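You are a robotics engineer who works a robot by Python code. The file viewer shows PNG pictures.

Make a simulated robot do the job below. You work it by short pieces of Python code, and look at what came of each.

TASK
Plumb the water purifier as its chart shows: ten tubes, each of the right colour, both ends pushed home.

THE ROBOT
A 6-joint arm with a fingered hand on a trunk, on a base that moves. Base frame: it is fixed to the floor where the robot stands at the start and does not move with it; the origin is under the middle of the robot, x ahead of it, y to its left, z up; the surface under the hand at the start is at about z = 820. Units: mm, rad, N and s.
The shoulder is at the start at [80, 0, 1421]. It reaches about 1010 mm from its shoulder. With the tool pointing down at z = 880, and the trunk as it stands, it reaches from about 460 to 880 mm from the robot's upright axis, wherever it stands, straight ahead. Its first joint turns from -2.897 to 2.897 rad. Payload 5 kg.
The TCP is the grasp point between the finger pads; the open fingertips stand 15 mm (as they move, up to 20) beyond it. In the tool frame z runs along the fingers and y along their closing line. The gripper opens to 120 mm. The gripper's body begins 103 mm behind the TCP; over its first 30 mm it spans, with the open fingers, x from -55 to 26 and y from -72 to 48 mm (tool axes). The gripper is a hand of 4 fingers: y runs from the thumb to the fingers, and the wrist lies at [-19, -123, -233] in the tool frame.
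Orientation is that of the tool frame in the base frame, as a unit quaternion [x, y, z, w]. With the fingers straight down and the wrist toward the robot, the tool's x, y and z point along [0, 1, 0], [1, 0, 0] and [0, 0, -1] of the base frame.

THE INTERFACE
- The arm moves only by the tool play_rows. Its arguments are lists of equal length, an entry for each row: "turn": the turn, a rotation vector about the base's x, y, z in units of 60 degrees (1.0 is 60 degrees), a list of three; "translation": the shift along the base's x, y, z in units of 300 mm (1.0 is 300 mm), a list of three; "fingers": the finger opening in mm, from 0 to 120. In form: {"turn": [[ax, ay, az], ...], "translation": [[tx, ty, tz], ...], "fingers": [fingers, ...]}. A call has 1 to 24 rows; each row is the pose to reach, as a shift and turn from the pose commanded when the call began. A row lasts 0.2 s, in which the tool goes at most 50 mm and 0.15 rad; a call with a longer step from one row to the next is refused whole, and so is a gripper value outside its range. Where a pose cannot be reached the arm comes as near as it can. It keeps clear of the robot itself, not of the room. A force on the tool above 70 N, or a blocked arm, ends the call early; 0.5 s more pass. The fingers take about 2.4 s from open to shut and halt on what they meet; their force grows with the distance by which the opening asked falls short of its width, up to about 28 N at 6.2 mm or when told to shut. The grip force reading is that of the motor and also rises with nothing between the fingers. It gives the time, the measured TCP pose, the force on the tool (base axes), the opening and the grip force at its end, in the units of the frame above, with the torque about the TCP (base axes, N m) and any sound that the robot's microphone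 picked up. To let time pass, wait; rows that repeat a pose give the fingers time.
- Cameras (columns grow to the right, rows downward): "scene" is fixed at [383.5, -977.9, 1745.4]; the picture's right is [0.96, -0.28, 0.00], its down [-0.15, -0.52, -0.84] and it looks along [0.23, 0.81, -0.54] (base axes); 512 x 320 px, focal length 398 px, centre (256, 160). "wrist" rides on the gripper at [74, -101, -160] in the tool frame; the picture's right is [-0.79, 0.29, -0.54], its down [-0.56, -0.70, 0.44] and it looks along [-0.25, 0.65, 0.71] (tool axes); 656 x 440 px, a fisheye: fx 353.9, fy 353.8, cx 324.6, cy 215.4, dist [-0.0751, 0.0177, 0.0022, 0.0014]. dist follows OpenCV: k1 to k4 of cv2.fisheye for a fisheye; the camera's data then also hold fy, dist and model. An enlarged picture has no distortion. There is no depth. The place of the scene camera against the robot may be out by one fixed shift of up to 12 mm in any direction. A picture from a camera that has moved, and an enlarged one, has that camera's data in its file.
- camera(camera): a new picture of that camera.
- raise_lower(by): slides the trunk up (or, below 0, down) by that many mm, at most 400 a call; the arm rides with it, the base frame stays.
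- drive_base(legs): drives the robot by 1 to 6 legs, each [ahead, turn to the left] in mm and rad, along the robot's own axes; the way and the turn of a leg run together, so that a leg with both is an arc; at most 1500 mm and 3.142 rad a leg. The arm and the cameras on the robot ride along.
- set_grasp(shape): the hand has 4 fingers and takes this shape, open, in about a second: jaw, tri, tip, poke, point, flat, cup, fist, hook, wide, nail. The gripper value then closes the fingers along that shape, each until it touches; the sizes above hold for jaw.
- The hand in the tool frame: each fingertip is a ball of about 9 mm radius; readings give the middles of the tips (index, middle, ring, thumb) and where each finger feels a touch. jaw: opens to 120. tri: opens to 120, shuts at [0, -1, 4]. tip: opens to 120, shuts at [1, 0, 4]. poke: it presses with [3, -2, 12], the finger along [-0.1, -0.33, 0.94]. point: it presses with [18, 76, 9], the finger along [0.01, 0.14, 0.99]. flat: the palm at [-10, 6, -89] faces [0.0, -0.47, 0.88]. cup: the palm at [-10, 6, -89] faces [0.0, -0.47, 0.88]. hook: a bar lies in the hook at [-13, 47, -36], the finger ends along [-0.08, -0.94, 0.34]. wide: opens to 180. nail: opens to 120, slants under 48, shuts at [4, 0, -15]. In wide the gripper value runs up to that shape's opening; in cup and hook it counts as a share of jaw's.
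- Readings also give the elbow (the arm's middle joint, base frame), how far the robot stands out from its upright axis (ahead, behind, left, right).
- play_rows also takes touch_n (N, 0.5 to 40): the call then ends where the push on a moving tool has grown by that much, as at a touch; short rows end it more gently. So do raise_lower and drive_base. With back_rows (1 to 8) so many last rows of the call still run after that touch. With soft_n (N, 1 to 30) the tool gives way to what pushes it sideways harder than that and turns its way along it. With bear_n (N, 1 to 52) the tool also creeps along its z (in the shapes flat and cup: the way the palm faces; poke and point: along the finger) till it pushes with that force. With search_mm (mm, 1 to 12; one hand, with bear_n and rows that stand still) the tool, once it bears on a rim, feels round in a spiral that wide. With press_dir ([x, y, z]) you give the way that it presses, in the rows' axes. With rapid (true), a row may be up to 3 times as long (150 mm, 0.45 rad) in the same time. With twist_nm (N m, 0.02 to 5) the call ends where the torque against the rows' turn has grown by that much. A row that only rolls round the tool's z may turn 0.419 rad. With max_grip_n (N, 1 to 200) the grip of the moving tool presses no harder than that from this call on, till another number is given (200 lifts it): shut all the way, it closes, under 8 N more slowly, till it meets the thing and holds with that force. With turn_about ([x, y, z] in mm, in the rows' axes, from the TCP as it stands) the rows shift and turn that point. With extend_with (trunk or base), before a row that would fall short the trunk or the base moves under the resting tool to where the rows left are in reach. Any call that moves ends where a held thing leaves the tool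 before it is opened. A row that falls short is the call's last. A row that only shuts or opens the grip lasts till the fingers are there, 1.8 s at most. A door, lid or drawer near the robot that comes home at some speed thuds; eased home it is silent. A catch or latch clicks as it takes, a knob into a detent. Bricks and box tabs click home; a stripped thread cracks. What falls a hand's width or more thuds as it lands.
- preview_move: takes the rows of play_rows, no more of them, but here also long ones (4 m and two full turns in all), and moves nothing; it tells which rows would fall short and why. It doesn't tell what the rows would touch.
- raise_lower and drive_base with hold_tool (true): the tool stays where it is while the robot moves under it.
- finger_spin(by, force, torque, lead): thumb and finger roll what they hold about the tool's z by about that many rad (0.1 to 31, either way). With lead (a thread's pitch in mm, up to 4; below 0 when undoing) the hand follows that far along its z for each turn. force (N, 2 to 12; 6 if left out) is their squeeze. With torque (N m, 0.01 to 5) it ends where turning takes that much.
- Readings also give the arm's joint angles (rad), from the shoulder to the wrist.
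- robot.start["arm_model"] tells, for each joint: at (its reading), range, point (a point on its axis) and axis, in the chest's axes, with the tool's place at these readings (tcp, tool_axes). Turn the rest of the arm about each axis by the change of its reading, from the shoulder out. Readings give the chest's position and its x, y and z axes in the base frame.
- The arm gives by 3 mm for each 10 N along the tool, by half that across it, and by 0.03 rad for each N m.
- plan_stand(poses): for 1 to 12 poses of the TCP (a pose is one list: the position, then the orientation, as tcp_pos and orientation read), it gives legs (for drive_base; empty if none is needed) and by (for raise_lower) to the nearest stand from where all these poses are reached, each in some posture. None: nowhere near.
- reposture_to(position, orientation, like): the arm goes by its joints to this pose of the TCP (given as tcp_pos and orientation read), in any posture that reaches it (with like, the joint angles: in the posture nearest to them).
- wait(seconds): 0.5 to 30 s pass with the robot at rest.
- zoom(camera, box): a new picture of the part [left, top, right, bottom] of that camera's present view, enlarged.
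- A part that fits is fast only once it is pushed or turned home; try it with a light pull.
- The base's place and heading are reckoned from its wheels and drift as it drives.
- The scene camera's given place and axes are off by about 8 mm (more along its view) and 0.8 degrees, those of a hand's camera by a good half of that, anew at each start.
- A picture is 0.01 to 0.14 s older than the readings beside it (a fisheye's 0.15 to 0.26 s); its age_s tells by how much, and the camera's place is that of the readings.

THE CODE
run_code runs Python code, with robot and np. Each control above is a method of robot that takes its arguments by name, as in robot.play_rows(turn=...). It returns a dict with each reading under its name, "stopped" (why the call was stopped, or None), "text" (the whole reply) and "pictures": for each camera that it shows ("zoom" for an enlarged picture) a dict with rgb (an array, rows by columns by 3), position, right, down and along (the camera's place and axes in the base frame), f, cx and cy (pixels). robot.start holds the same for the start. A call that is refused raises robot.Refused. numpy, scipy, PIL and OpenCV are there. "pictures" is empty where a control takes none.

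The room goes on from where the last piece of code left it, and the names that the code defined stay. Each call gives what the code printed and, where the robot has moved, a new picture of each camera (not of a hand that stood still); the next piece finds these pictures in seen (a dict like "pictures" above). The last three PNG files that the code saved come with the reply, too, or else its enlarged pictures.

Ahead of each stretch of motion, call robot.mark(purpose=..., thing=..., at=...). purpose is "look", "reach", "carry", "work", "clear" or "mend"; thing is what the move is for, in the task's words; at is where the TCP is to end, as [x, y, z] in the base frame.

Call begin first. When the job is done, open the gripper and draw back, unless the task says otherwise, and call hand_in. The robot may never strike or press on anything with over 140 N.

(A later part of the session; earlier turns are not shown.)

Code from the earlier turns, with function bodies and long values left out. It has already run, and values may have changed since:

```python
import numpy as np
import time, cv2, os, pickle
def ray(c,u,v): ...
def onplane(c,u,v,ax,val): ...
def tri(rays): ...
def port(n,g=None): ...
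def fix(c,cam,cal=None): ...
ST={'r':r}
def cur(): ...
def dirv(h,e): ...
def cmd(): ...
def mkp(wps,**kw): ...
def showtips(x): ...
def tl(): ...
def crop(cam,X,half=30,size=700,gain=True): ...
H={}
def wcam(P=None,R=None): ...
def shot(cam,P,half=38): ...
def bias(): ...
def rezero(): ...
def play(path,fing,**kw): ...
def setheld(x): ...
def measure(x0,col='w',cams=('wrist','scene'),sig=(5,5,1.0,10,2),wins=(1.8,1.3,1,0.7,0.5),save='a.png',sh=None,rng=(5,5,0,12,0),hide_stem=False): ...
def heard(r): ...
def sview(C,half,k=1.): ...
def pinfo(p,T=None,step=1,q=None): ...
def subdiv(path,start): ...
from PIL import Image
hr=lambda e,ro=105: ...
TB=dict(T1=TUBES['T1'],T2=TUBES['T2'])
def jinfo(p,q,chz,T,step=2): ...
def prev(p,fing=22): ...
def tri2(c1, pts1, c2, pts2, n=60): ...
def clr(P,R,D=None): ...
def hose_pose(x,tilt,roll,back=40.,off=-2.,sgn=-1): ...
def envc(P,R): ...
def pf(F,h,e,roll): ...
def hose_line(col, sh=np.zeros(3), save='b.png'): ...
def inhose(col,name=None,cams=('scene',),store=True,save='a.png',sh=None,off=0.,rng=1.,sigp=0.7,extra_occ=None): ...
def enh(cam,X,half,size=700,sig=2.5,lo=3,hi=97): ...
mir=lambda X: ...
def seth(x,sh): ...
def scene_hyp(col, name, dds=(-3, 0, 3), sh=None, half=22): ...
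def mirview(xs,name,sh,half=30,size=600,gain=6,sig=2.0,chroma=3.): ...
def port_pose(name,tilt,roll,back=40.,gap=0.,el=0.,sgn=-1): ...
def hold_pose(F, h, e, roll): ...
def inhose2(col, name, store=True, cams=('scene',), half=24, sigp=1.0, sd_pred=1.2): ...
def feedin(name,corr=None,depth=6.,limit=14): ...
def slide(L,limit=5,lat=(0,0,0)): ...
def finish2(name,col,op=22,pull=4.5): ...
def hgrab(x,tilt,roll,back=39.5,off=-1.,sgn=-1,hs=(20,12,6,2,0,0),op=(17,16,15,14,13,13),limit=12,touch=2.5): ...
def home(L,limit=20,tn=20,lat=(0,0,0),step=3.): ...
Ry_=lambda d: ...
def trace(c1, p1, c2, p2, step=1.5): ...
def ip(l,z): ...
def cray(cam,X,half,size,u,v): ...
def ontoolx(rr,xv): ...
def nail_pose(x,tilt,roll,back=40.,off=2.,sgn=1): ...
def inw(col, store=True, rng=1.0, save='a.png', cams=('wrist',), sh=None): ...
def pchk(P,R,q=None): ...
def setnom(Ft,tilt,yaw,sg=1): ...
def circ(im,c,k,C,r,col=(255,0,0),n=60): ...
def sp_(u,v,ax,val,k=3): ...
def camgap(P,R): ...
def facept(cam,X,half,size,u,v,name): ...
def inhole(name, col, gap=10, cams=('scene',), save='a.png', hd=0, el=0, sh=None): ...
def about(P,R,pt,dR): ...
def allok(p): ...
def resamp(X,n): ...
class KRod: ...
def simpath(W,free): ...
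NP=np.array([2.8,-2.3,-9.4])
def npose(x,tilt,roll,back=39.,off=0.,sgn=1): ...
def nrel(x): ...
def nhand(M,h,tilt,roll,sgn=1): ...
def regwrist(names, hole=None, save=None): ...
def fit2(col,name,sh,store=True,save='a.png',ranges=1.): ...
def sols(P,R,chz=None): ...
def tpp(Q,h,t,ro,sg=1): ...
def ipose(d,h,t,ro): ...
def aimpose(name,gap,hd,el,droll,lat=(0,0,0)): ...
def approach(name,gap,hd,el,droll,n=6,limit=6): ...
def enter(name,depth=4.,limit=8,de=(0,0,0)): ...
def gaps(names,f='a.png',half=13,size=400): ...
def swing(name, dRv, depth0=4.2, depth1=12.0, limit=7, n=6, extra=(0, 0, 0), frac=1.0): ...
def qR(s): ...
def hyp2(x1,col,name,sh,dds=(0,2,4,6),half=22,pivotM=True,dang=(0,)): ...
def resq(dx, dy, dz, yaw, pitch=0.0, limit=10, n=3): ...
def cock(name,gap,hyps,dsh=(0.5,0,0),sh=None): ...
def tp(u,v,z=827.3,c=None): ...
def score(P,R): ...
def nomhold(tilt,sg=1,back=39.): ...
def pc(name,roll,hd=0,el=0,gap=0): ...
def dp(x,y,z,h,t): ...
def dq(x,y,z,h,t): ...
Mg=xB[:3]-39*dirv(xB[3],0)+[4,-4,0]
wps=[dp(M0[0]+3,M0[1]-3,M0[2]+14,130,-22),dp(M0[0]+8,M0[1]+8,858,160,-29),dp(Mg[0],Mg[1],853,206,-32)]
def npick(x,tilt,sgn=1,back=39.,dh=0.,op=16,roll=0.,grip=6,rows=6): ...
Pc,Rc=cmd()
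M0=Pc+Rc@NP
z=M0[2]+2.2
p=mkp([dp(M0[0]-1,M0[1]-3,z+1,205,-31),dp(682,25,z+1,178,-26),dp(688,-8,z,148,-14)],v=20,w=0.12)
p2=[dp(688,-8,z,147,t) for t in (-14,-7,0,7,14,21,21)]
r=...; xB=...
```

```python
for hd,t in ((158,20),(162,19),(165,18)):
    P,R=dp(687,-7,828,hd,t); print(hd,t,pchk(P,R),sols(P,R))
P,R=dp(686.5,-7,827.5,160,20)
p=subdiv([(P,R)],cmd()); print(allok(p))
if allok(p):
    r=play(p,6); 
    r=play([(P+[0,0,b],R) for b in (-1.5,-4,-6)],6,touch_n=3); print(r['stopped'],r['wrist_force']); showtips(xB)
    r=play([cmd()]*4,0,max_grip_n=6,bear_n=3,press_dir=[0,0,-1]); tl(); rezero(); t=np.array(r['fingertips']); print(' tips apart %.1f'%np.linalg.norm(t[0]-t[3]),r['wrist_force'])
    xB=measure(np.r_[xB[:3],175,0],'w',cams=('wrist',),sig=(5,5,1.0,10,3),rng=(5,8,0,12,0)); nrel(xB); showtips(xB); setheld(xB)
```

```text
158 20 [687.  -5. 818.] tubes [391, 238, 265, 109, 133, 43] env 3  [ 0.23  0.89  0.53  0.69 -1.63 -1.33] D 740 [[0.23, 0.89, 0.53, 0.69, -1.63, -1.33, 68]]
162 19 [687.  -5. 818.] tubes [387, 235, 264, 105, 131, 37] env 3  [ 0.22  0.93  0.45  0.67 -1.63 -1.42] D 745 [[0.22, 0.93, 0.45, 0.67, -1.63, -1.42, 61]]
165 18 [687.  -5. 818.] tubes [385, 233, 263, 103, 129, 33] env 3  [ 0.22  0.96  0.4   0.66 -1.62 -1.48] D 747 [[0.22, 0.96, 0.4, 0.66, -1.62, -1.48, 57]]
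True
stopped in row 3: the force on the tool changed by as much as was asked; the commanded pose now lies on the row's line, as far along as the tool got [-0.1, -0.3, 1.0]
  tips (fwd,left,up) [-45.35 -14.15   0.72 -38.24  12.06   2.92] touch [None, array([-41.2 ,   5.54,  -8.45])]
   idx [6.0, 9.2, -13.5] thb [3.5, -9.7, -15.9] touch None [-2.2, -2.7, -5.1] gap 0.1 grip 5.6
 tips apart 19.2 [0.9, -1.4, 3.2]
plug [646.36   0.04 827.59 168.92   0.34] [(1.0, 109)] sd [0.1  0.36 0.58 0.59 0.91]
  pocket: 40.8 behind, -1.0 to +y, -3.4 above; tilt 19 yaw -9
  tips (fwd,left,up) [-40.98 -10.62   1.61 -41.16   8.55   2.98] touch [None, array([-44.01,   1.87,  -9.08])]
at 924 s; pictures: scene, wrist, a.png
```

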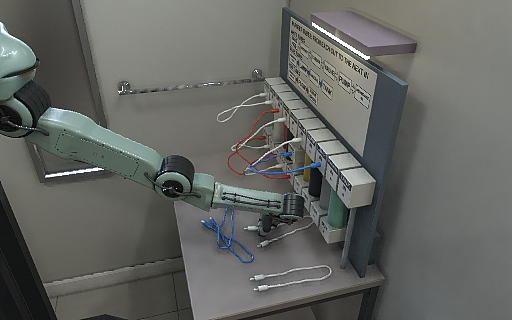

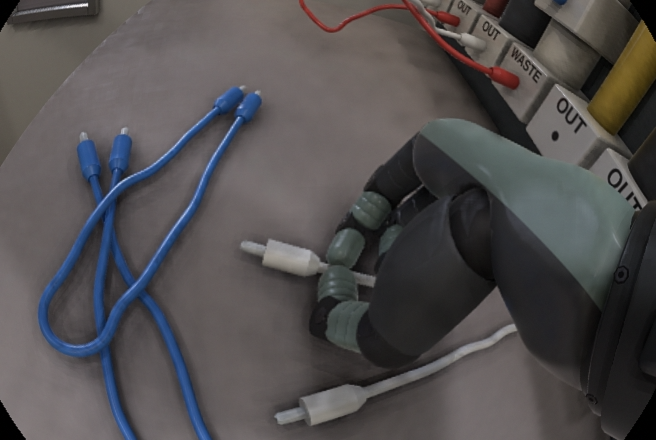

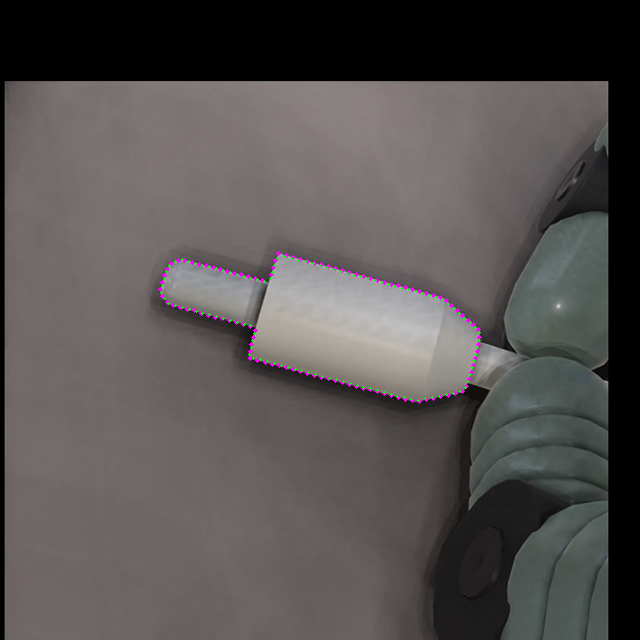

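```python
def hp(M,h,e,ro):
    P,R=hold_pose([0,0,0],h,e,ro); return np.array(M,float)-R@NP,R
H['at']=np.array([np.cos(np.radians(19)),0,np.sin(np.radians(19))]); H['Ft']=NP+40.5*H['at']
Pc,Rc=cmd(); M0=Pc+Rc@NP
wps=[(Pc+[-1,0,9],Rc),hp(M0+[-8,0,30],155,2,0),hp((645,-15,920),128,10,0),hp((625,-10,1040),92,25,5),hp((615,40,1165),60,42,20),hp((610,160,1255),28,50,45)]
p=mkp(wps,v=38,w=0.12); print(len(p),allok(p)); pinfo(p,TB,2)
```

```text
21 True
0  [684.  -6. 824.] [ 0.24  0.88  0.56  0.69 -1.66 -1.33] arm 69 env 9 
2  [670.  -8. 862.] [ 0.27  0.72  0.97  0.76 -1.78 -1.01] arm 98 env 47 
4  [653. -11. 894.] [ 0.31  0.6   1.25  0.81 -1.81 -0.71] arm 141 env 76 
6  [642. -11. 933.] [ 0.35  0.53  1.46  0.86 -1.81 -0.41] arm 168 env 109 T6 21
8  [635.  -8. 976.] [ 0.38  0.48  1.64  0.88 -1.81 -0.11] arm 171 env 139 T6 5
10  [ 628.   -5. 1021.] [ 0.39  0.45  1.82  0.88 -1.8   0.19] arm 175 env 154 T6 4
12  [ 623.   12. 1073.] [ 0.39  0.43  1.97  0.89 -1.8   0.52] arm 175 env 169 T6 11
14  [ 620.   34. 1128.] [ 0.36  0.43  2.12  0.88 -1.79  0.87] arm 174 env 179 
16  [ 617.   74. 1179.] [ 0.27  0.44  2.25  0.81 -1.79  1.22] arm 170 env 190 
18  [ 615.  135. 1225.] [ 0.11  0.47  2.36  0.67 -1.79  1.54] arm 165 env 203 
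20  [ 614.  168. 1250.] [ 0.01  0.5   2.4   0.57 -1.8   1.71] arm 165 env 212
at 924 s; pictures: none, as the robot has not moved
```

```python
wps=[(Pc+[-1,0,9],Rc),hp(M0+[-12,-2,30],155,2,0),hp((620,-25,915),128,10,0),hp((592,-25,1035),92,25,5),hp((598,35,1165),60,42,20),hp((615,160,1250),28,50,45)]
p=mkp(wps,v=38,w=0.12); print(len(p),allok(p)); pinfo(p,TB,2)
if allok(p):
    robot.mark(purpose='carry',thing='white tube for VALVE OUT: lift it so that its free end can be laid at the front-left',at=p[-1][0].round().tolist())
    r=play(p+p[-1:],0,max_grip_n=6); tl(); print(r['stopped'],r['wrist_force'],heard(r))
    Image.fromarray(sview([600,100,1040],300,1.0)).save('a.png')
```

```text
22 True
0  [684.  -7. 823.] [ 0.24  0.88  0.57  0.69 -1.66 -1.33] arm 70 env 8 
2  [662. -12. 859.] [ 0.28  0.7   0.99  0.75 -1.8  -1.03] arm 105 env 44 
4  [636. -18. 887.] [ 0.33  0.57  1.29  0.81 -1.84 -0.74] arm 155 env 69 
6  [617. -22. 921.] [ 0.38  0.48  1.51  0.86 -1.85 -0.46] arm 165 env 98 
8  [608. -21. 963.] [ 0.41  0.44  1.68  0.9  -1.85 -0.18] arm 170 env 134 
10  [ 598.  -21. 1005.] [ 0.44  0.4   1.85  0.91 -1.85  0.11] arm 178 env 170 
12  [ 595.   -8. 1053.] [ 0.44  0.38  2.    0.92 -1.84  0.42] arm 182 env 195 
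14  [ 598.   18. 1108.] [ 0.41  0.39  2.13  0.92 -1.82  0.76] arm 179 env 199 
16  [ 602.   50. 1161.] [ 0.34  0.42  2.25  0.87 -1.81  1.1 ] arm 174 env 201 
18  [ 610.  107. 1203.] [ 0.19  0.44  2.33  0.75 -1.79  1.41] arm 168 env 203 
20  [ 617.  159. 1239.] [ 0.03  0.48  2.38  0.59 -1.78  1.66] arm 165 env 205 
21  [ 619.  168. 1245.] [ 0.01  0.49  2.38  0.57 -1.78  1.7 ] arm 165 env 206 
   idx [4.4, 10.6, -13.5] thb [2.2, -11.3, -16.3] touch None None gap 0.0 grip 3.4
None [0.8, -0.1, -0.5] []
at 929 s; pictures: scene, wrist, a.png
```

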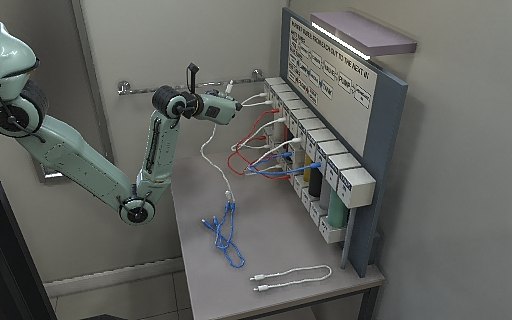

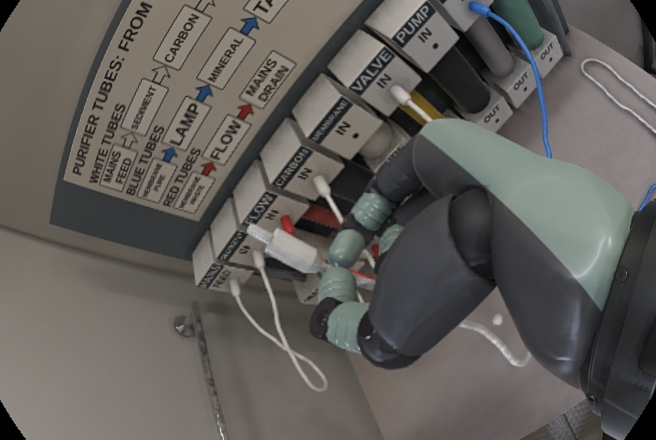

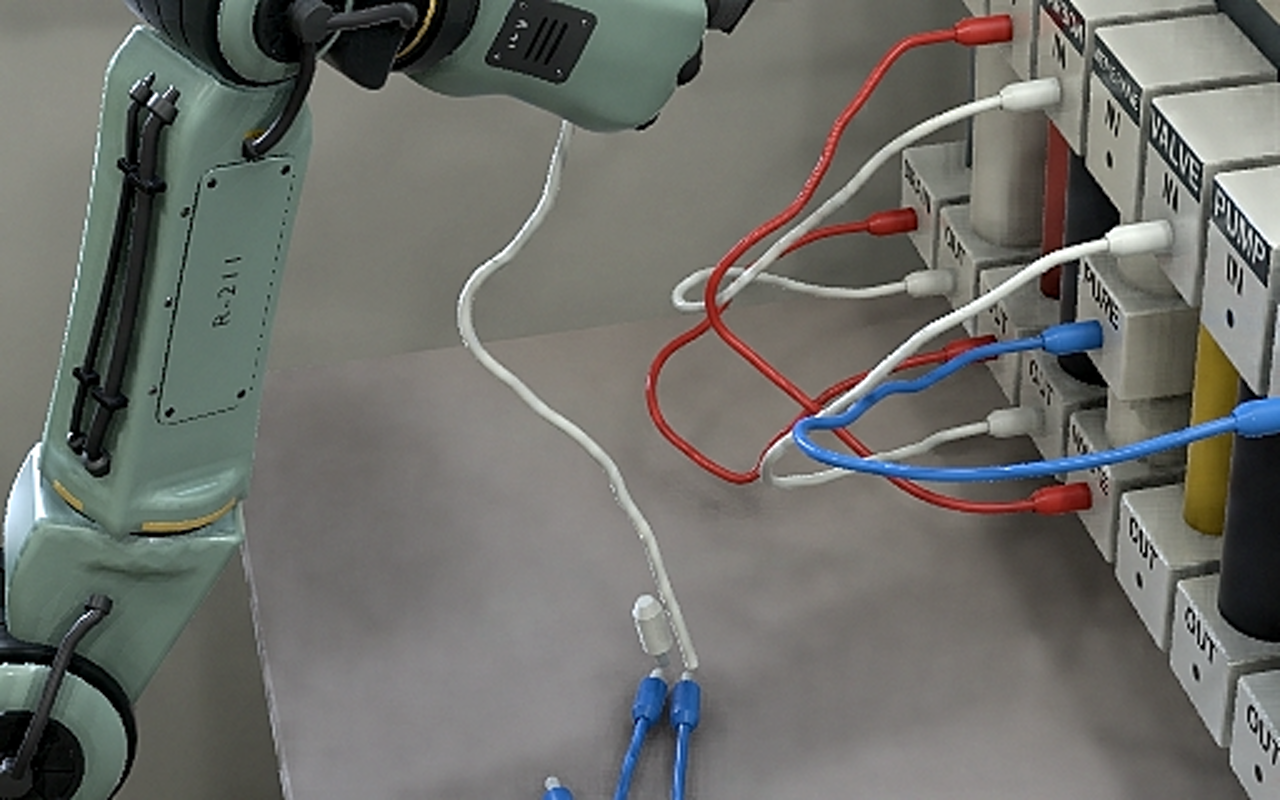

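```python
import time; time.sleep(2)
cS=shot('scene',np.array([600,130,1020.]),300); im=cS['rgb'].astype(np.float32); lo,hi=np.percentile(im,[1,99.8]); im=(np.clip((im-lo)/(hi-lo),0,1)**0.9*255).astype(np.uint8)
cW=fix(wcam(),'wrist'); cW['rgb']=robot.camera(camera='wrist')['pictures']['wrist']['rgb']
Image.fromarray(cv2.resize(im,None,fx=2.5,fy=2.5,interpolation=cv2.INTER_CUBIC)).save('a.png'); Image.fromarray(cv2.resize(cW['rgb'],None,fx=2,fy=2,interpolation=cv2.INTER_CUBIC)).save('b.png')
x=inw('w',save='c.png')
```

```text
held [ 631.7   163.3  1286.38   13.41   62.92] [(0.96, 107)] sd [0.8  0.69 0.64 1.84 1.86] Ft [43.65 -5.55 -7.47] tilt 4.8 yaw -4.7 back 41.1 off [-0.5 -1.8  4. ]
at 934 s; pictures: a.png, b.png, c.png
```

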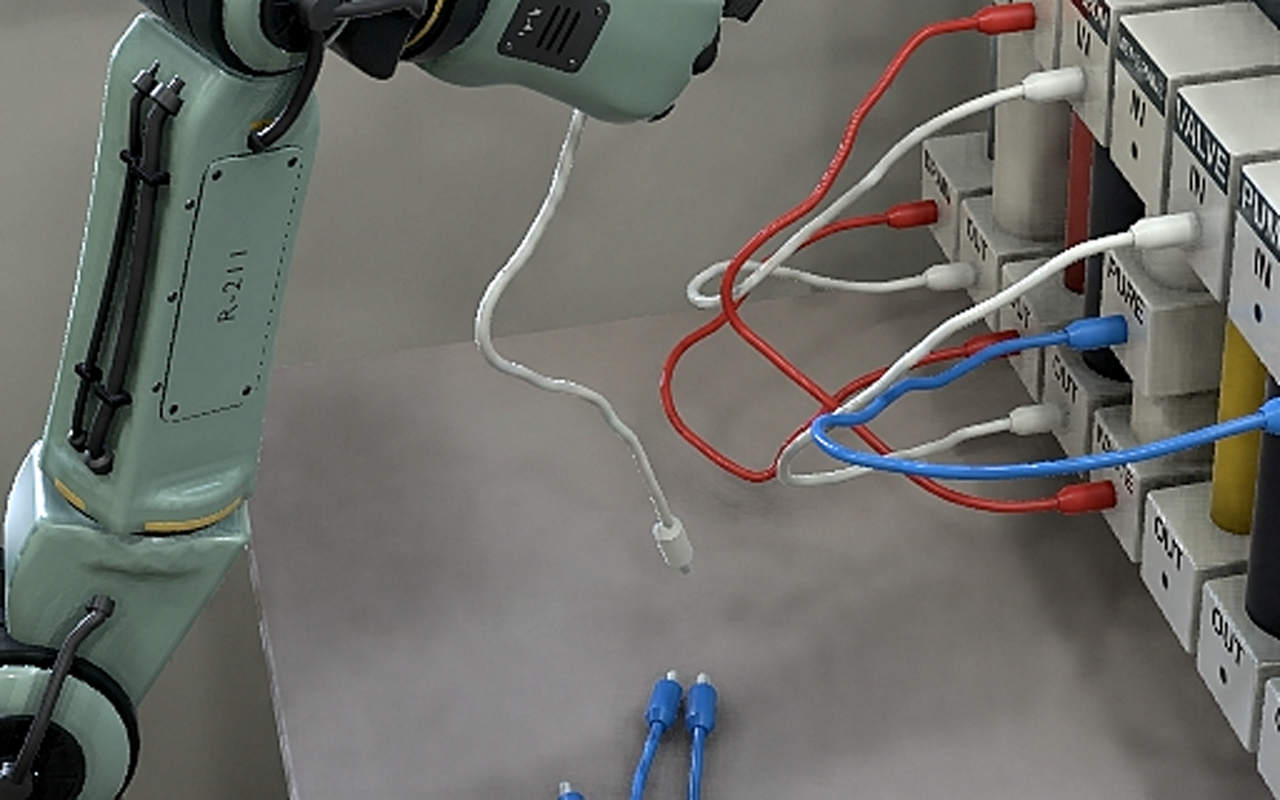

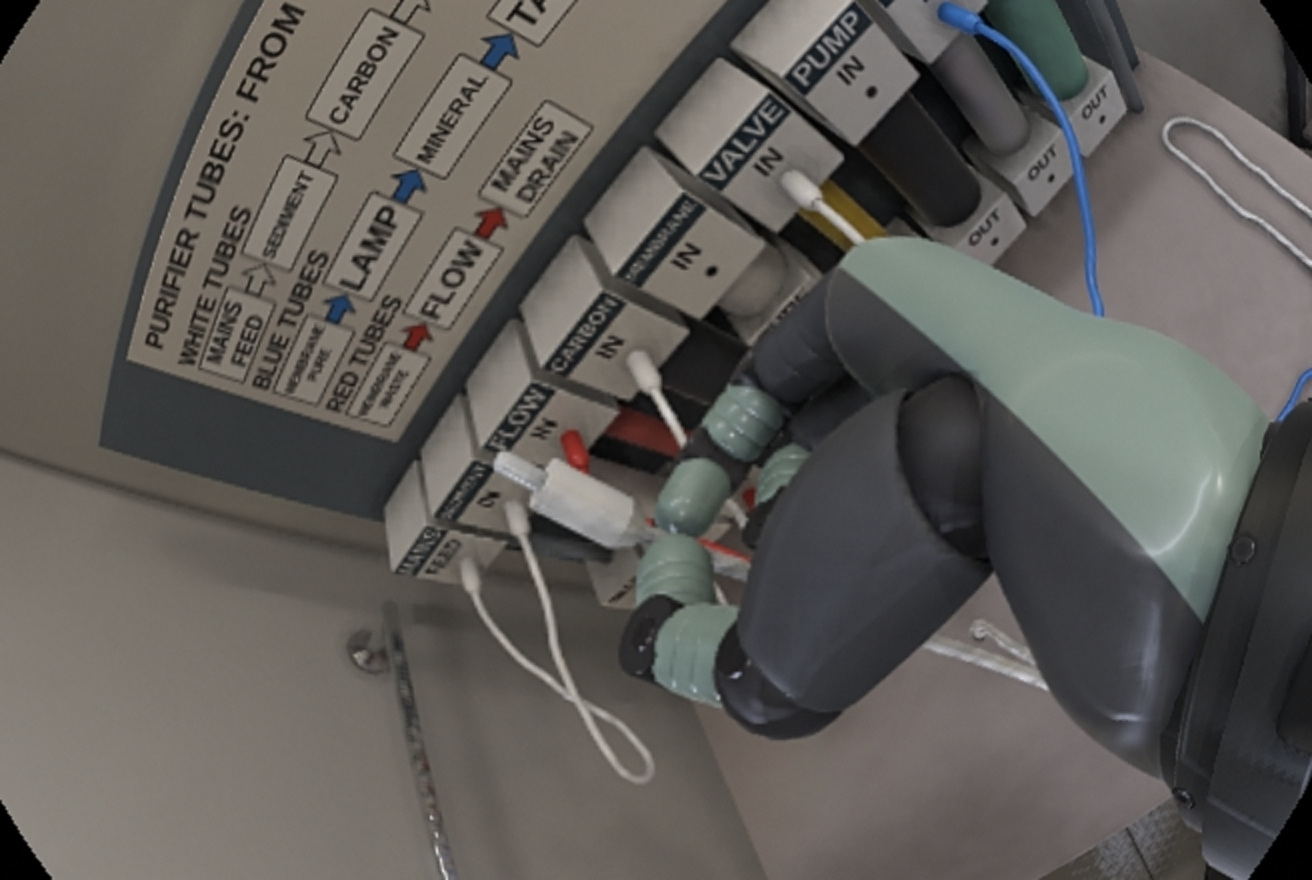

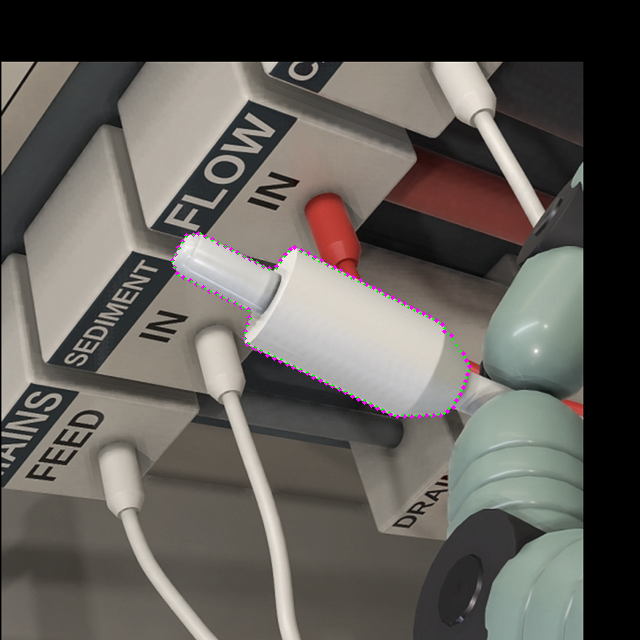

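```python
P,R=cur(); print('up in tool',R[2].round(2))
print(tri([ray(cS,672/2.5,545/2.5),ray(cW,985/2,630/2)]))
pS=np.array([(578,115),(555,195),(520,255),(487,300),(485,345),(520,372),(585,395),(630,440),(665,520)])/2.5
A=tri2(cW,[(930/2,643/2),(1000/2,665/2),(1045/2,682/2)],cS,pS[:5])
for u,v in pS[3:]: print([onplane(cS,u,v,1,y).round() for y in (100,140,180,220)])
print(ST['r']['time'],robot.camera(camera='scene')['text'][:100])
```

```text
up in tool [ 0.87 -0.45 -0.18]
(array([623.73, 195.07, 886.03]), [np.float64(1.8992858478775991), np.float64(1.899285847877531)])
(465.0, 321.5) [ 574.4  144.2 1149.9] 0.0
(500.0, 332.5) [ 556.2  134.8 1116.9] 0.1
(522.5, 341.0) [ 540.4  126.3 1100.4] 0.0
[array([ 528.,  100., 1104.]), array([ 533.,  140., 1080.]), array([ 538.,  180., 1056.]), array([ 543.,  220., 1032.])]
[array([ 525.,  100., 1081.]), array([ 530.,  140., 1056.]), array([ 535.,  180., 1031.]), array([ 540.,  220., 1006.])]
[array([ 540.,  100., 1065.]), array([ 546.,  140., 1039.]), array([ 551.,  180., 1013.]), array([557., 220., 988.])]
[array([ 569.,  100., 1047.]), array([ 576.,  140., 1021.]), array([582., 180., 995.]), array([589., 220., 969.])]
[array([ 589.,  100., 1020.]), array([596., 140., 992.]), array([603., 180., 965.]), array([611., 220., 938.])]
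[array([604., 100., 972.]), array([612., 140., 943.]), array([619., 180., 914.]), array([627., 220., 885.])]
929.5 taken
at 936 s; pictures: none, as the robot has not moved
```

```python
H['at']=np.array([np.cos(np.radians(19)),0,np.sin(np.radians(19))]); H['Ft']=NP+40.5*H['at']
wps=[hp((595,225,1250),20,55,75),hp((565,285,1225),12,56,106)]
p=mkp(wps,v=16,w=0.09); print(len(p),allok(p)); pinfo(p,TB,3); print(p[-1][1][2].round(2))
if allok(p):
    r=play(p+p[-1:],0,max_grip_n=6); tl(); print(r['stopped'],r['wrist_force'],heard(r))
    setnom(NP+41*np.array([1,0,0.2]),12,-3)
    x=inw('w',save='c.png',rng=1.3)
    Image.fromarray(sview([600,200,1020],300,1.0)).save('a.png')
```

```text
12 True
0  [ 617.  172. 1245.] [ 0.01  0.49  2.37  0.59 -1.76  1.71] arm 165 env 207 
3  [ 605.  208. 1247.] [ 0.01  0.44  2.31  0.8  -1.62  1.74] arm 165 env 210 
6  [ 589.  247. 1243.] [-0.02  0.38  2.21  1.01 -1.47  1.71] arm 170 env 212 
9  [ 570.  282. 1230.] [-0.07  0.33  2.07  1.24 -1.35  1.59] arm 177 env 214 
11  [ 563.  295. 1226.] [-0.09  0.31  2.02  1.33 -1.31  1.54] arm 175 env 217 
[ 0.73 -0.54  0.42]
   idx [4.4, 10.6, -13.5] thb [2.2, -11.3, -16.3] touch None None gap 0.0 grip 2.8
None [0.8, -0.3, -0.2] []
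held [ 587.76  293.65 1261.23   48.12   48.86] [(0.57, 113)] sd [0.2  2.55 0.26 2.21 1.35] Ft [42.35 -2.35  8.5 ] tilt 40.3 yaw 7.2 back 44.3 off [ 5.7 -7.6 -5.2]
at 941 s; pictures: scene, wrist, c.png, a.png
```

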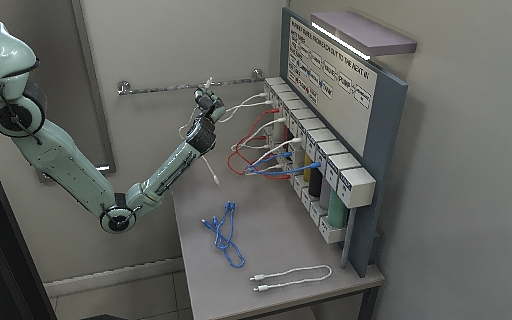

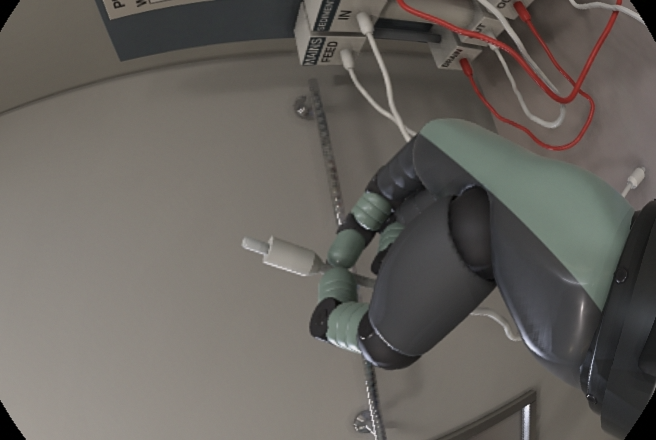

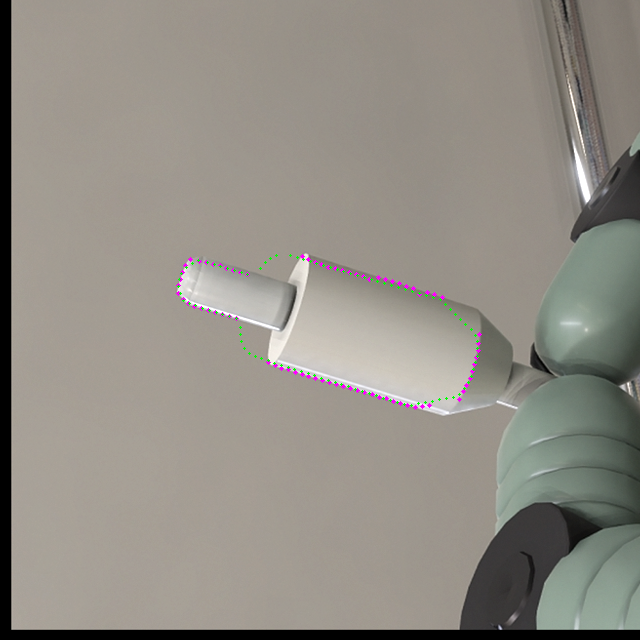

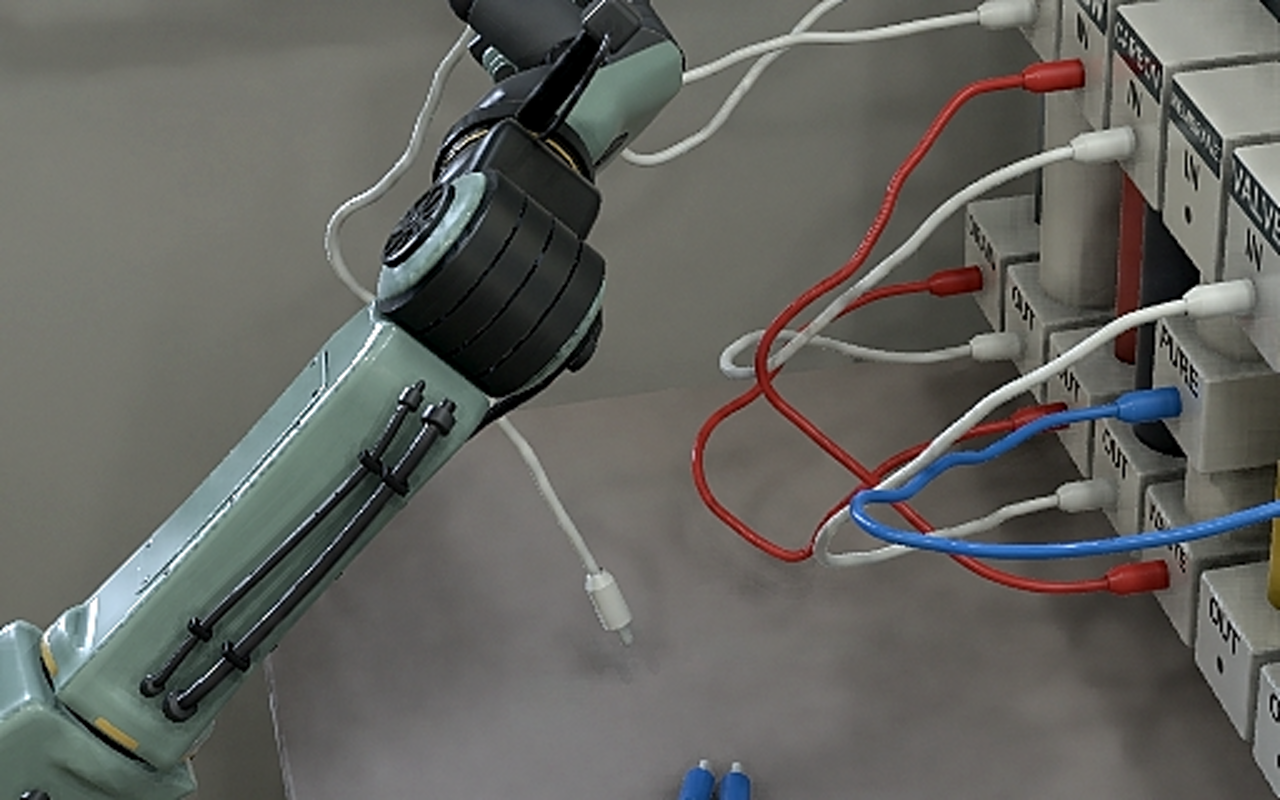

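```python
setnom(NP+39*np.array([0.96,-0.03,0.26]),16,-3)
x=inw('w',save='c.png',rng=0.8)
cS=shot('scene',np.array([600,200,1020.]),300); cW=fix(wcam(),'wrist')
print(tri([ray(cS,608/2.5,600/2.5),ray(cW,635,180)]))
A=tri2(cW,[(475,312),(500,320),(518,338)],cS,np.array([(465,40),(425,130),(385,190),(335,225),(330,260),(365,300)])/2.5)
```

```text
held [ 586.54  282.47 1259.81   12.97   60.81] [(0.86, 108)] sd [0.11 1.13 0.14 2.54 0.4 ] Ft [42.52 -7.33 -1.68] tilt 20.6 yaw -4.4 back 41.8 off [ 0.3 -3.8 -1.5]
(array([587.55, 263.35, 862.89]), [np.float64(2.196237012659372), np.float64(2.1962370126594326)])
(475, 312) [ 523.5  277.1 1140.8] 0.1
(500, 320) [ 509.1  284.  1114.1] 0.0
(518, 338) [ 504.6  247.8 1130.9] 0.0
at 941 s; pictures: c.png
```

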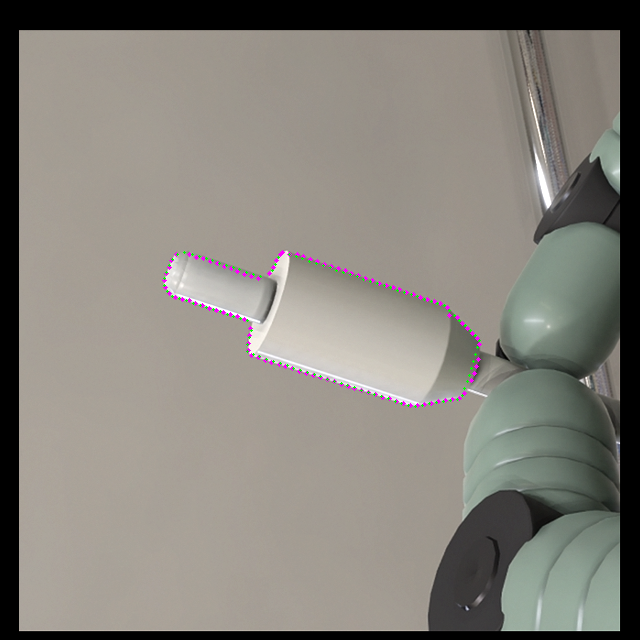

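```python
H['at']=np.array([np.cos(np.radians(20)),-0.03,np.sin(np.radians(20))]); H['at']/=np.linalg.norm(H['at']); H['Ft']=NP+40.5*H['at']
pb=port('b5')
wps=[hp((545,298,1205),14,54,106),hp((540,265,1150),16,48,106),hp((550,175,1055),14,34,105),hp((590,100,960),6,16,104),hp((670,70,915),0,4,104),hp(pb-[86,0,0],0,0,103)]
p=mkp(wps,v=32,w=0.1); print(len(p),allok(p)); pinfo(p,TB,2)
```

```text
19 True
0  [ 557.  299. 1219.] [-0.1   0.3   2.03  1.32 -1.32  1.56] arm 176 env 223 
2  [ 540.  290. 1176.] [-0.08  0.23  2.02  1.36 -1.38  1.56] arm 177 env 243 
4  [ 540.  251. 1126.] [ 0.02  0.18  1.97  1.39 -1.47  1.55] arm 168 env 205 
6  [ 545.  208. 1080.] [ 0.12  0.15  1.91  1.39 -1.57  1.55] arm 156 env 161 
8  [ 557.  168. 1034.] [ 0.21  0.14  1.82  1.36 -1.63  1.57] arm 140 env 119 
10  [578. 131. 987.] [ 0.28  0.15  1.72  1.3  -1.66  1.62] arm 124 env 77 
12  [613. 102. 947.] [ 0.31  0.22  1.57  1.23 -1.66  1.67] arm 109 env 45 
14  [666.  84. 920.] [ 0.3   0.33  1.36  1.18 -1.62  1.72] arm 105 env 24 
16  [727.  81. 912.] [ 0.27  0.51  1.09  1.14 -1.56  1.7 ] arm 108 env 20 
18  [762.  81. 910.] [ 0.26  0.63  0.89  1.13 -1.52  1.65] arm 110 env 20
at 941 s; pictures: none, as the robot has not moved
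```

```python
wps[3]=hp((590,100,968),6,16,104); wps[4]=hp((670,70,925),0,4,104)
p=mkp(wps,v=30,w=0.1); assert allok(p)
robot.mark(purpose='carry',thing='white tube to VALVE OUT',at=p[-1][0].round().tolist())
r=play(p+p[-1:],0,max_grip_n=6); tl(); print(r['stopped'],r['wrist_force'],heard(r))
x=inw('w',save='c.png',rng=1.)
Image.fromarray(sview([650,150,880],250,1.0)).save('a.png')
```

```text
idx [4.4, 10.6, -13.5] thb [2.2, -11.3, -16.3] touch None None gap 0.0 grip 2.9
None [-0.3, 1.0, 0.5] []
held [802.09  68.5  912.5   -4.64   2.13] [(0.99, 110)] sd [0.11 0.89 0.32 1.36 0.49] Ft [42.43 -6.14  0.59] tilt 16.0 yaw -4.5 back 42.2 off [-1.3 -2.4  3.9]
at 946 s; pictures: scene, wrist, c.png, a.png
```

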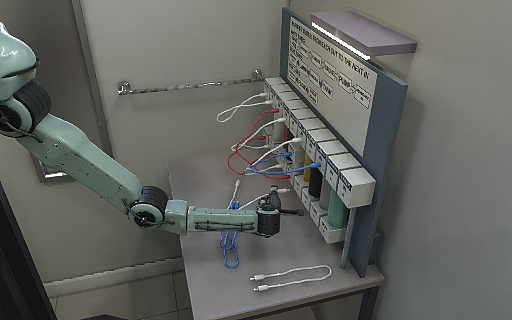

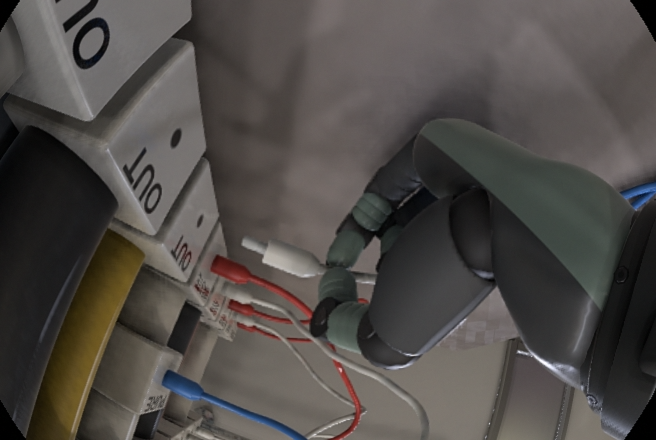

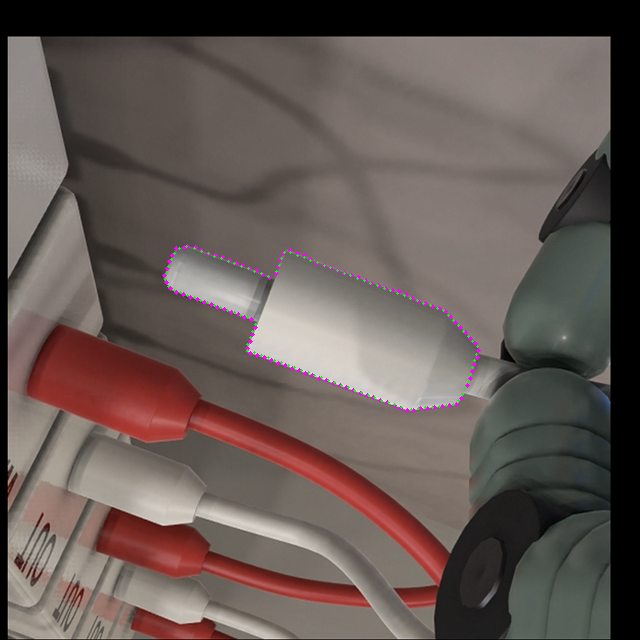

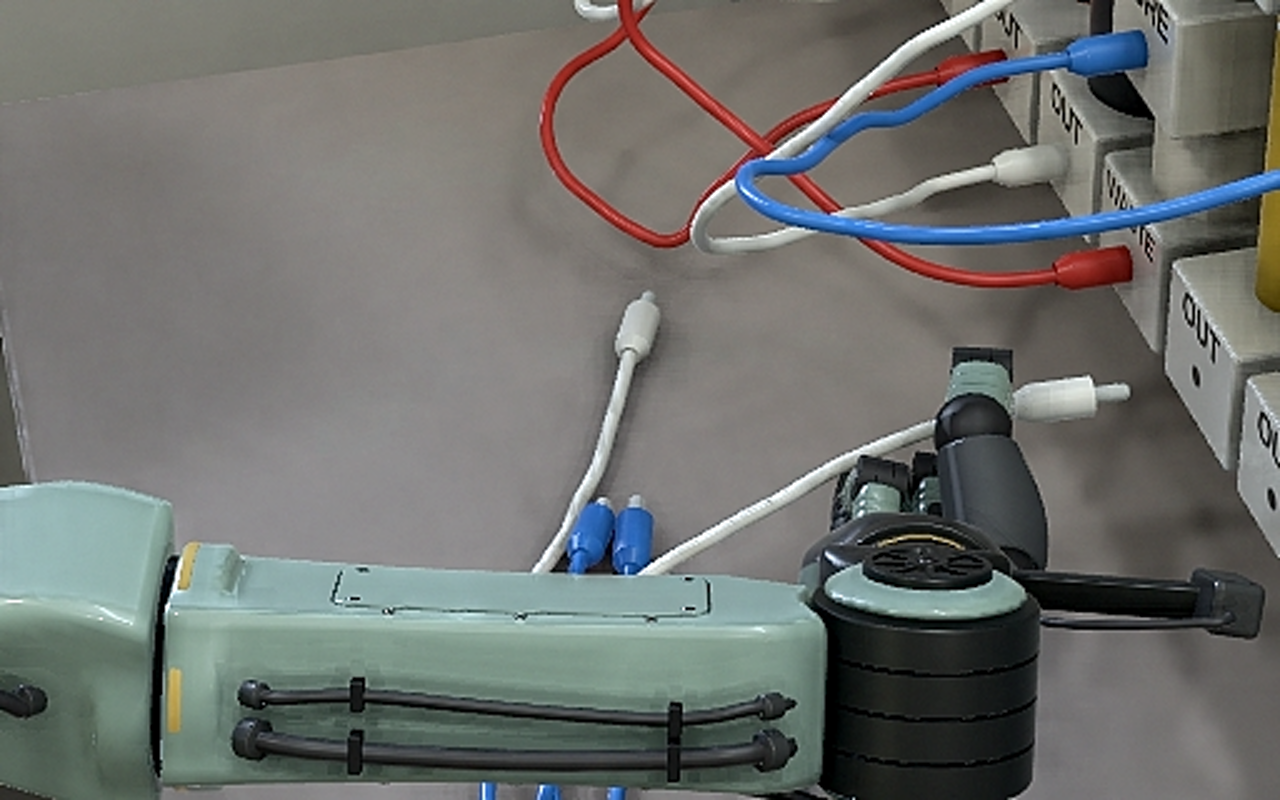

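```python
sh=regwrist(['b4','b3'],'b5'); print(sh)
x=fit2('w','b5',sh)
for hd in (0,-3,-5):
    P1,R1=aimpose('b5',-13.8,hd,0,0); print(hd,camgap(P1+H['b'],R1),pchk(P1+H['b'],R1))
```

```text
b4 (0.93, 80) [ 2.04 -0.68 -0.57] [-0.17 -0.07]
   b3 (0.88, 80) [ 2.06 -0.61 -0.13] [-0.57  0.69]
[ 1.95 -1.15 -0.23]
fit [803.98  67.23 912.31  -5.63   2.46] [(0.99, 105), (0.9, 97)] sd [0.06 0.14 0.08 0.47 0.26] sh [ 1.95 -1.15 -0.23] tip-port [-29.71  -5.36   2.76] tilt 15.1 yaw -5.1
0 7.7 [806.  82. 910.] tubes [352, 213, 220, 104, 67, 74] env -12 NO [ 0.24  0.84  0.53  1.09 -1.54  1.52] D 767
-3 9.2 [807.  85. 910.] tubes [349, 210, 217, 99, 64, 70] env -2 NO [ 0.23  1.13  0.03  1.17 -1.34  1.22] D 756
-5 12.0 [807.  87. 910.] tubes [347, 209, 215, 97, 62, 68] env 5  [ 0.23  0.9   0.37  1.15 -1.42  1.47] D 748
at 946 s; pictures: a.png
```

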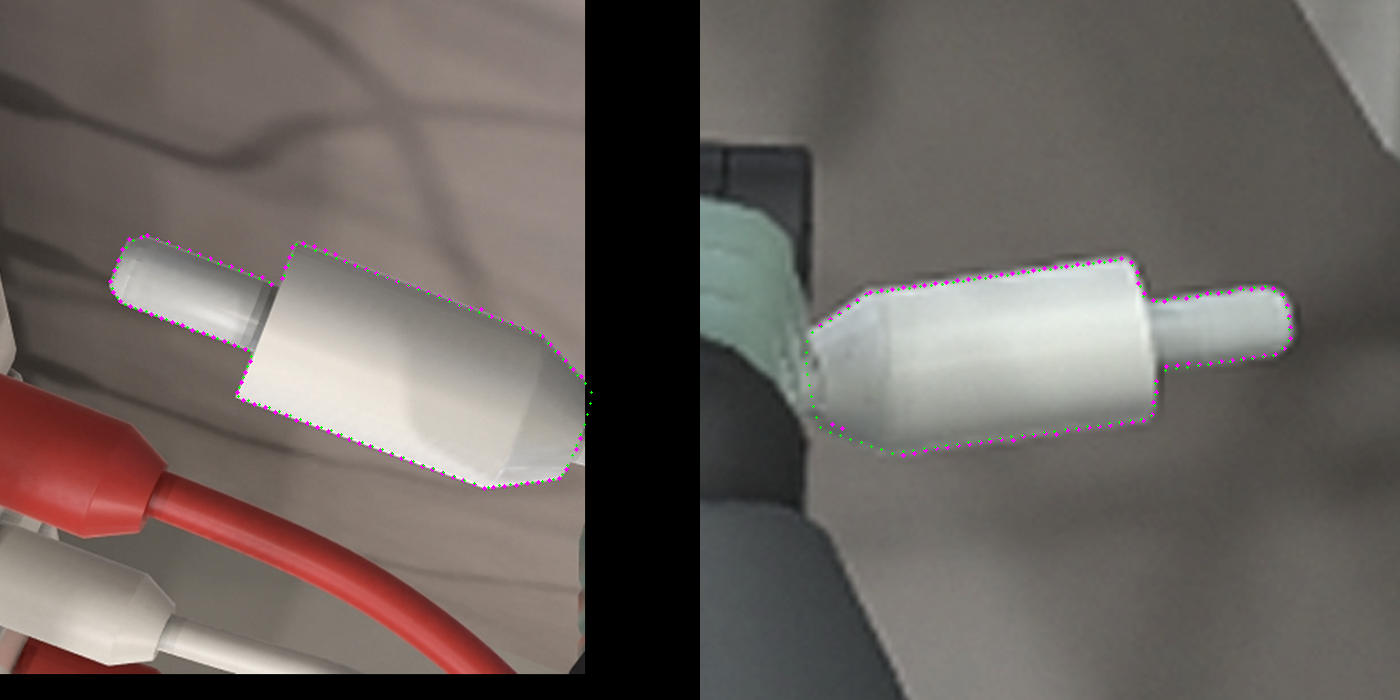

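```python
P1,R1=aimpose('b5',-22,-5,0,-9); print(camgap(P1+H['b']-[8,0,0],R1),pchk(P1+H['b'],R1))
approach('b5',4.5,-5,0,-9)
sh=regwrist(['b4','b3'],None); x=fit2('w','b5',sh,ranges=0.6)
```

```text
16.5 [815.  87. 908.] tubes [341, 205, 216, 103, 63, 31] env -4  [ 0.2   0.85  0.59  0.98 -1.44  1.63] D 737
 path ok True cam 33.9 tubes [341, 198, 216, 90, 67, 38]
   idx [4.4, 10.6, -13.5] thb [2.2, -11.3, -16.3] touch None None gap 0.0 grip 3.7
None [0.0, -0.3, -0.9] []
   b4 (0.99, 79) [ 2.23 -0.81 -0.47] [-0.95  0.08]
   b3 (0.92, 79) [ 2.24 -0.36 -0.06] [0.22 0.38]
fit [827.83  71.78 910.69  -2.33   0.59] [(0.88, 101), (0.89, 47)] sd [0.08 0.23 0.14 0.79 0.44] sh [ 2.15 -1.5   0.03] tip-port [-5.79 -0.03  0.7 ] tilt 17.8 yaw -5.5
at 947 s; pictures: scene, wrist, a.png
```

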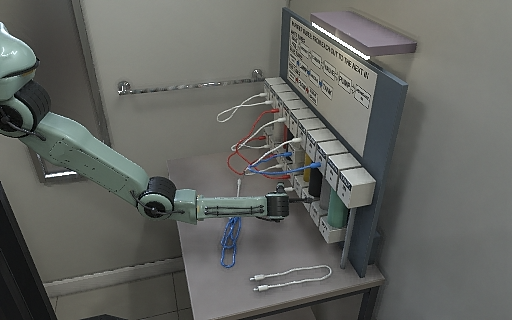

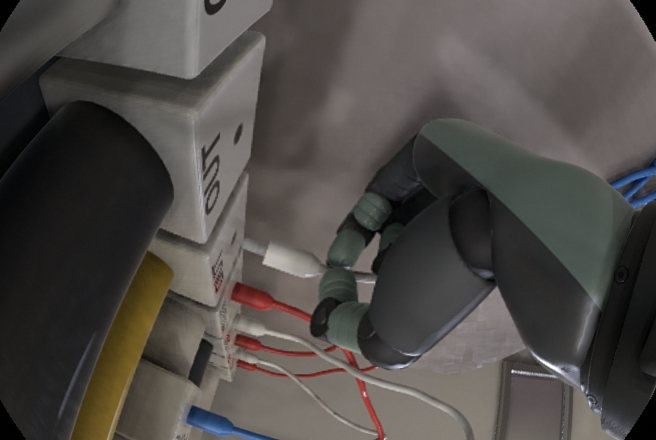

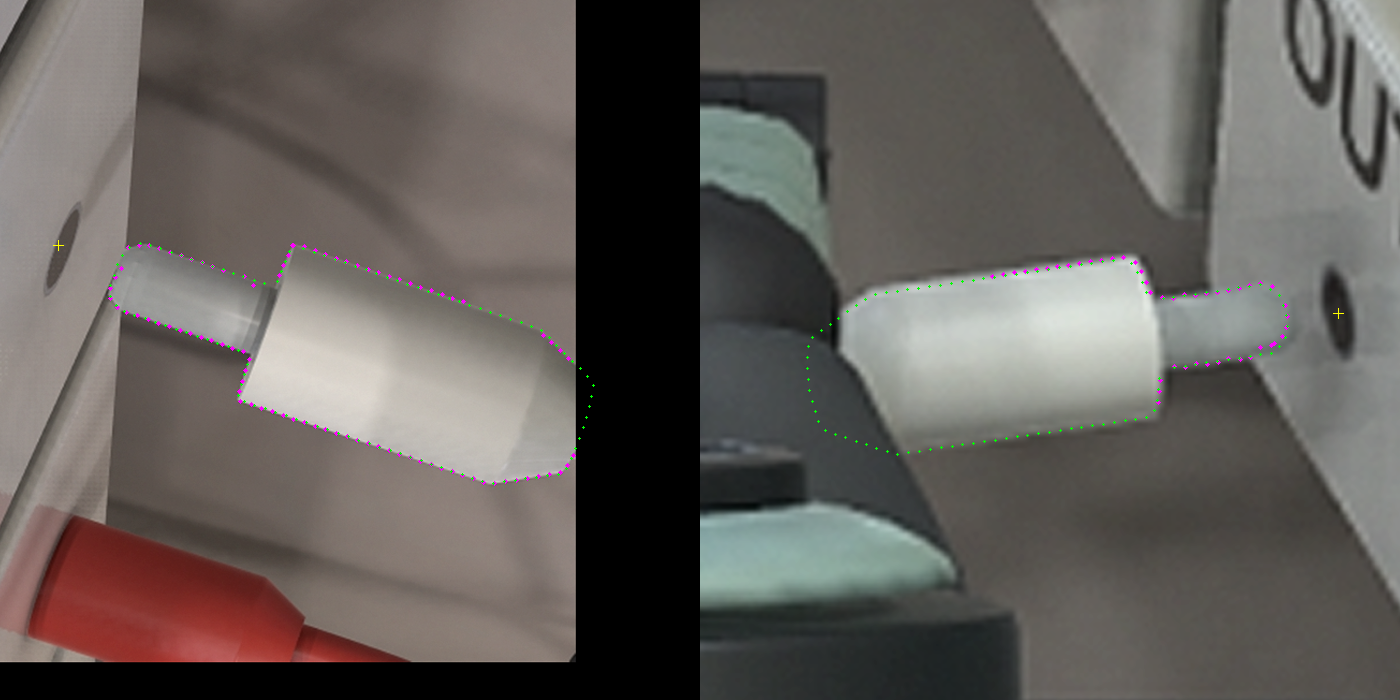

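```python
robot.mark(purpose='work',thing='white tube end into VALVE OUT',at=(cur()[0]+[22,0,0]).round().tolist())
enter('b5',4.2,limit=6)
swing('b5',[0,0,0],4.2,11,limit=6,n=5,frac=0.9)
sh=regwrist(['b4','b3'],None); x=inhole('b5','w',gap=7,cams=('wrist','scene'),sh=sh); nrel(np.r_[x[:3]-sh,0.25,0]); print(ST['r']['wrist_force'])
```

```text
idx [4.4, 10.6, -13.5] thb [2.2, -11.3, -16.3] touch None None gap 0.0 grip 6.4
None [-4.2, 0.3, -0.7] []
 ok True cam [np.float64(24.6), np.float64(23.2), np.float64(21.7), np.float64(19.7), np.float64(19.7)] shift [ 0.   -1.99  0.5 ] 6.752164421122168
   idx [4.9, 9.2, -14.2] thb [1.3, -10.5, -16.5] touch None None gap 0.0 grip 6.0
None [-7.7, 0.1, 0.8] []
   b4 (1.0, 78) [ 1.71 -0.45 -0.66] [-0.36 -0.19]
   b3 (0.95, 79) [ 2.52 -0.24 -0.26] [0.32 0.42]
in hole [840.15  72.   909.23  -3.88   4.42] [(0.99, 77), (0.63, 78)] sd [0.08 0.2  0.14 0.76 0.49] gap 7.3
  pocket: 37.5 behind, 1.2 to +y, -1.0 above; tilt 21 yaw -5
[-7.7, 0.1, 0.8]
at 950 s; pictures: scene, wrist, a.png
```

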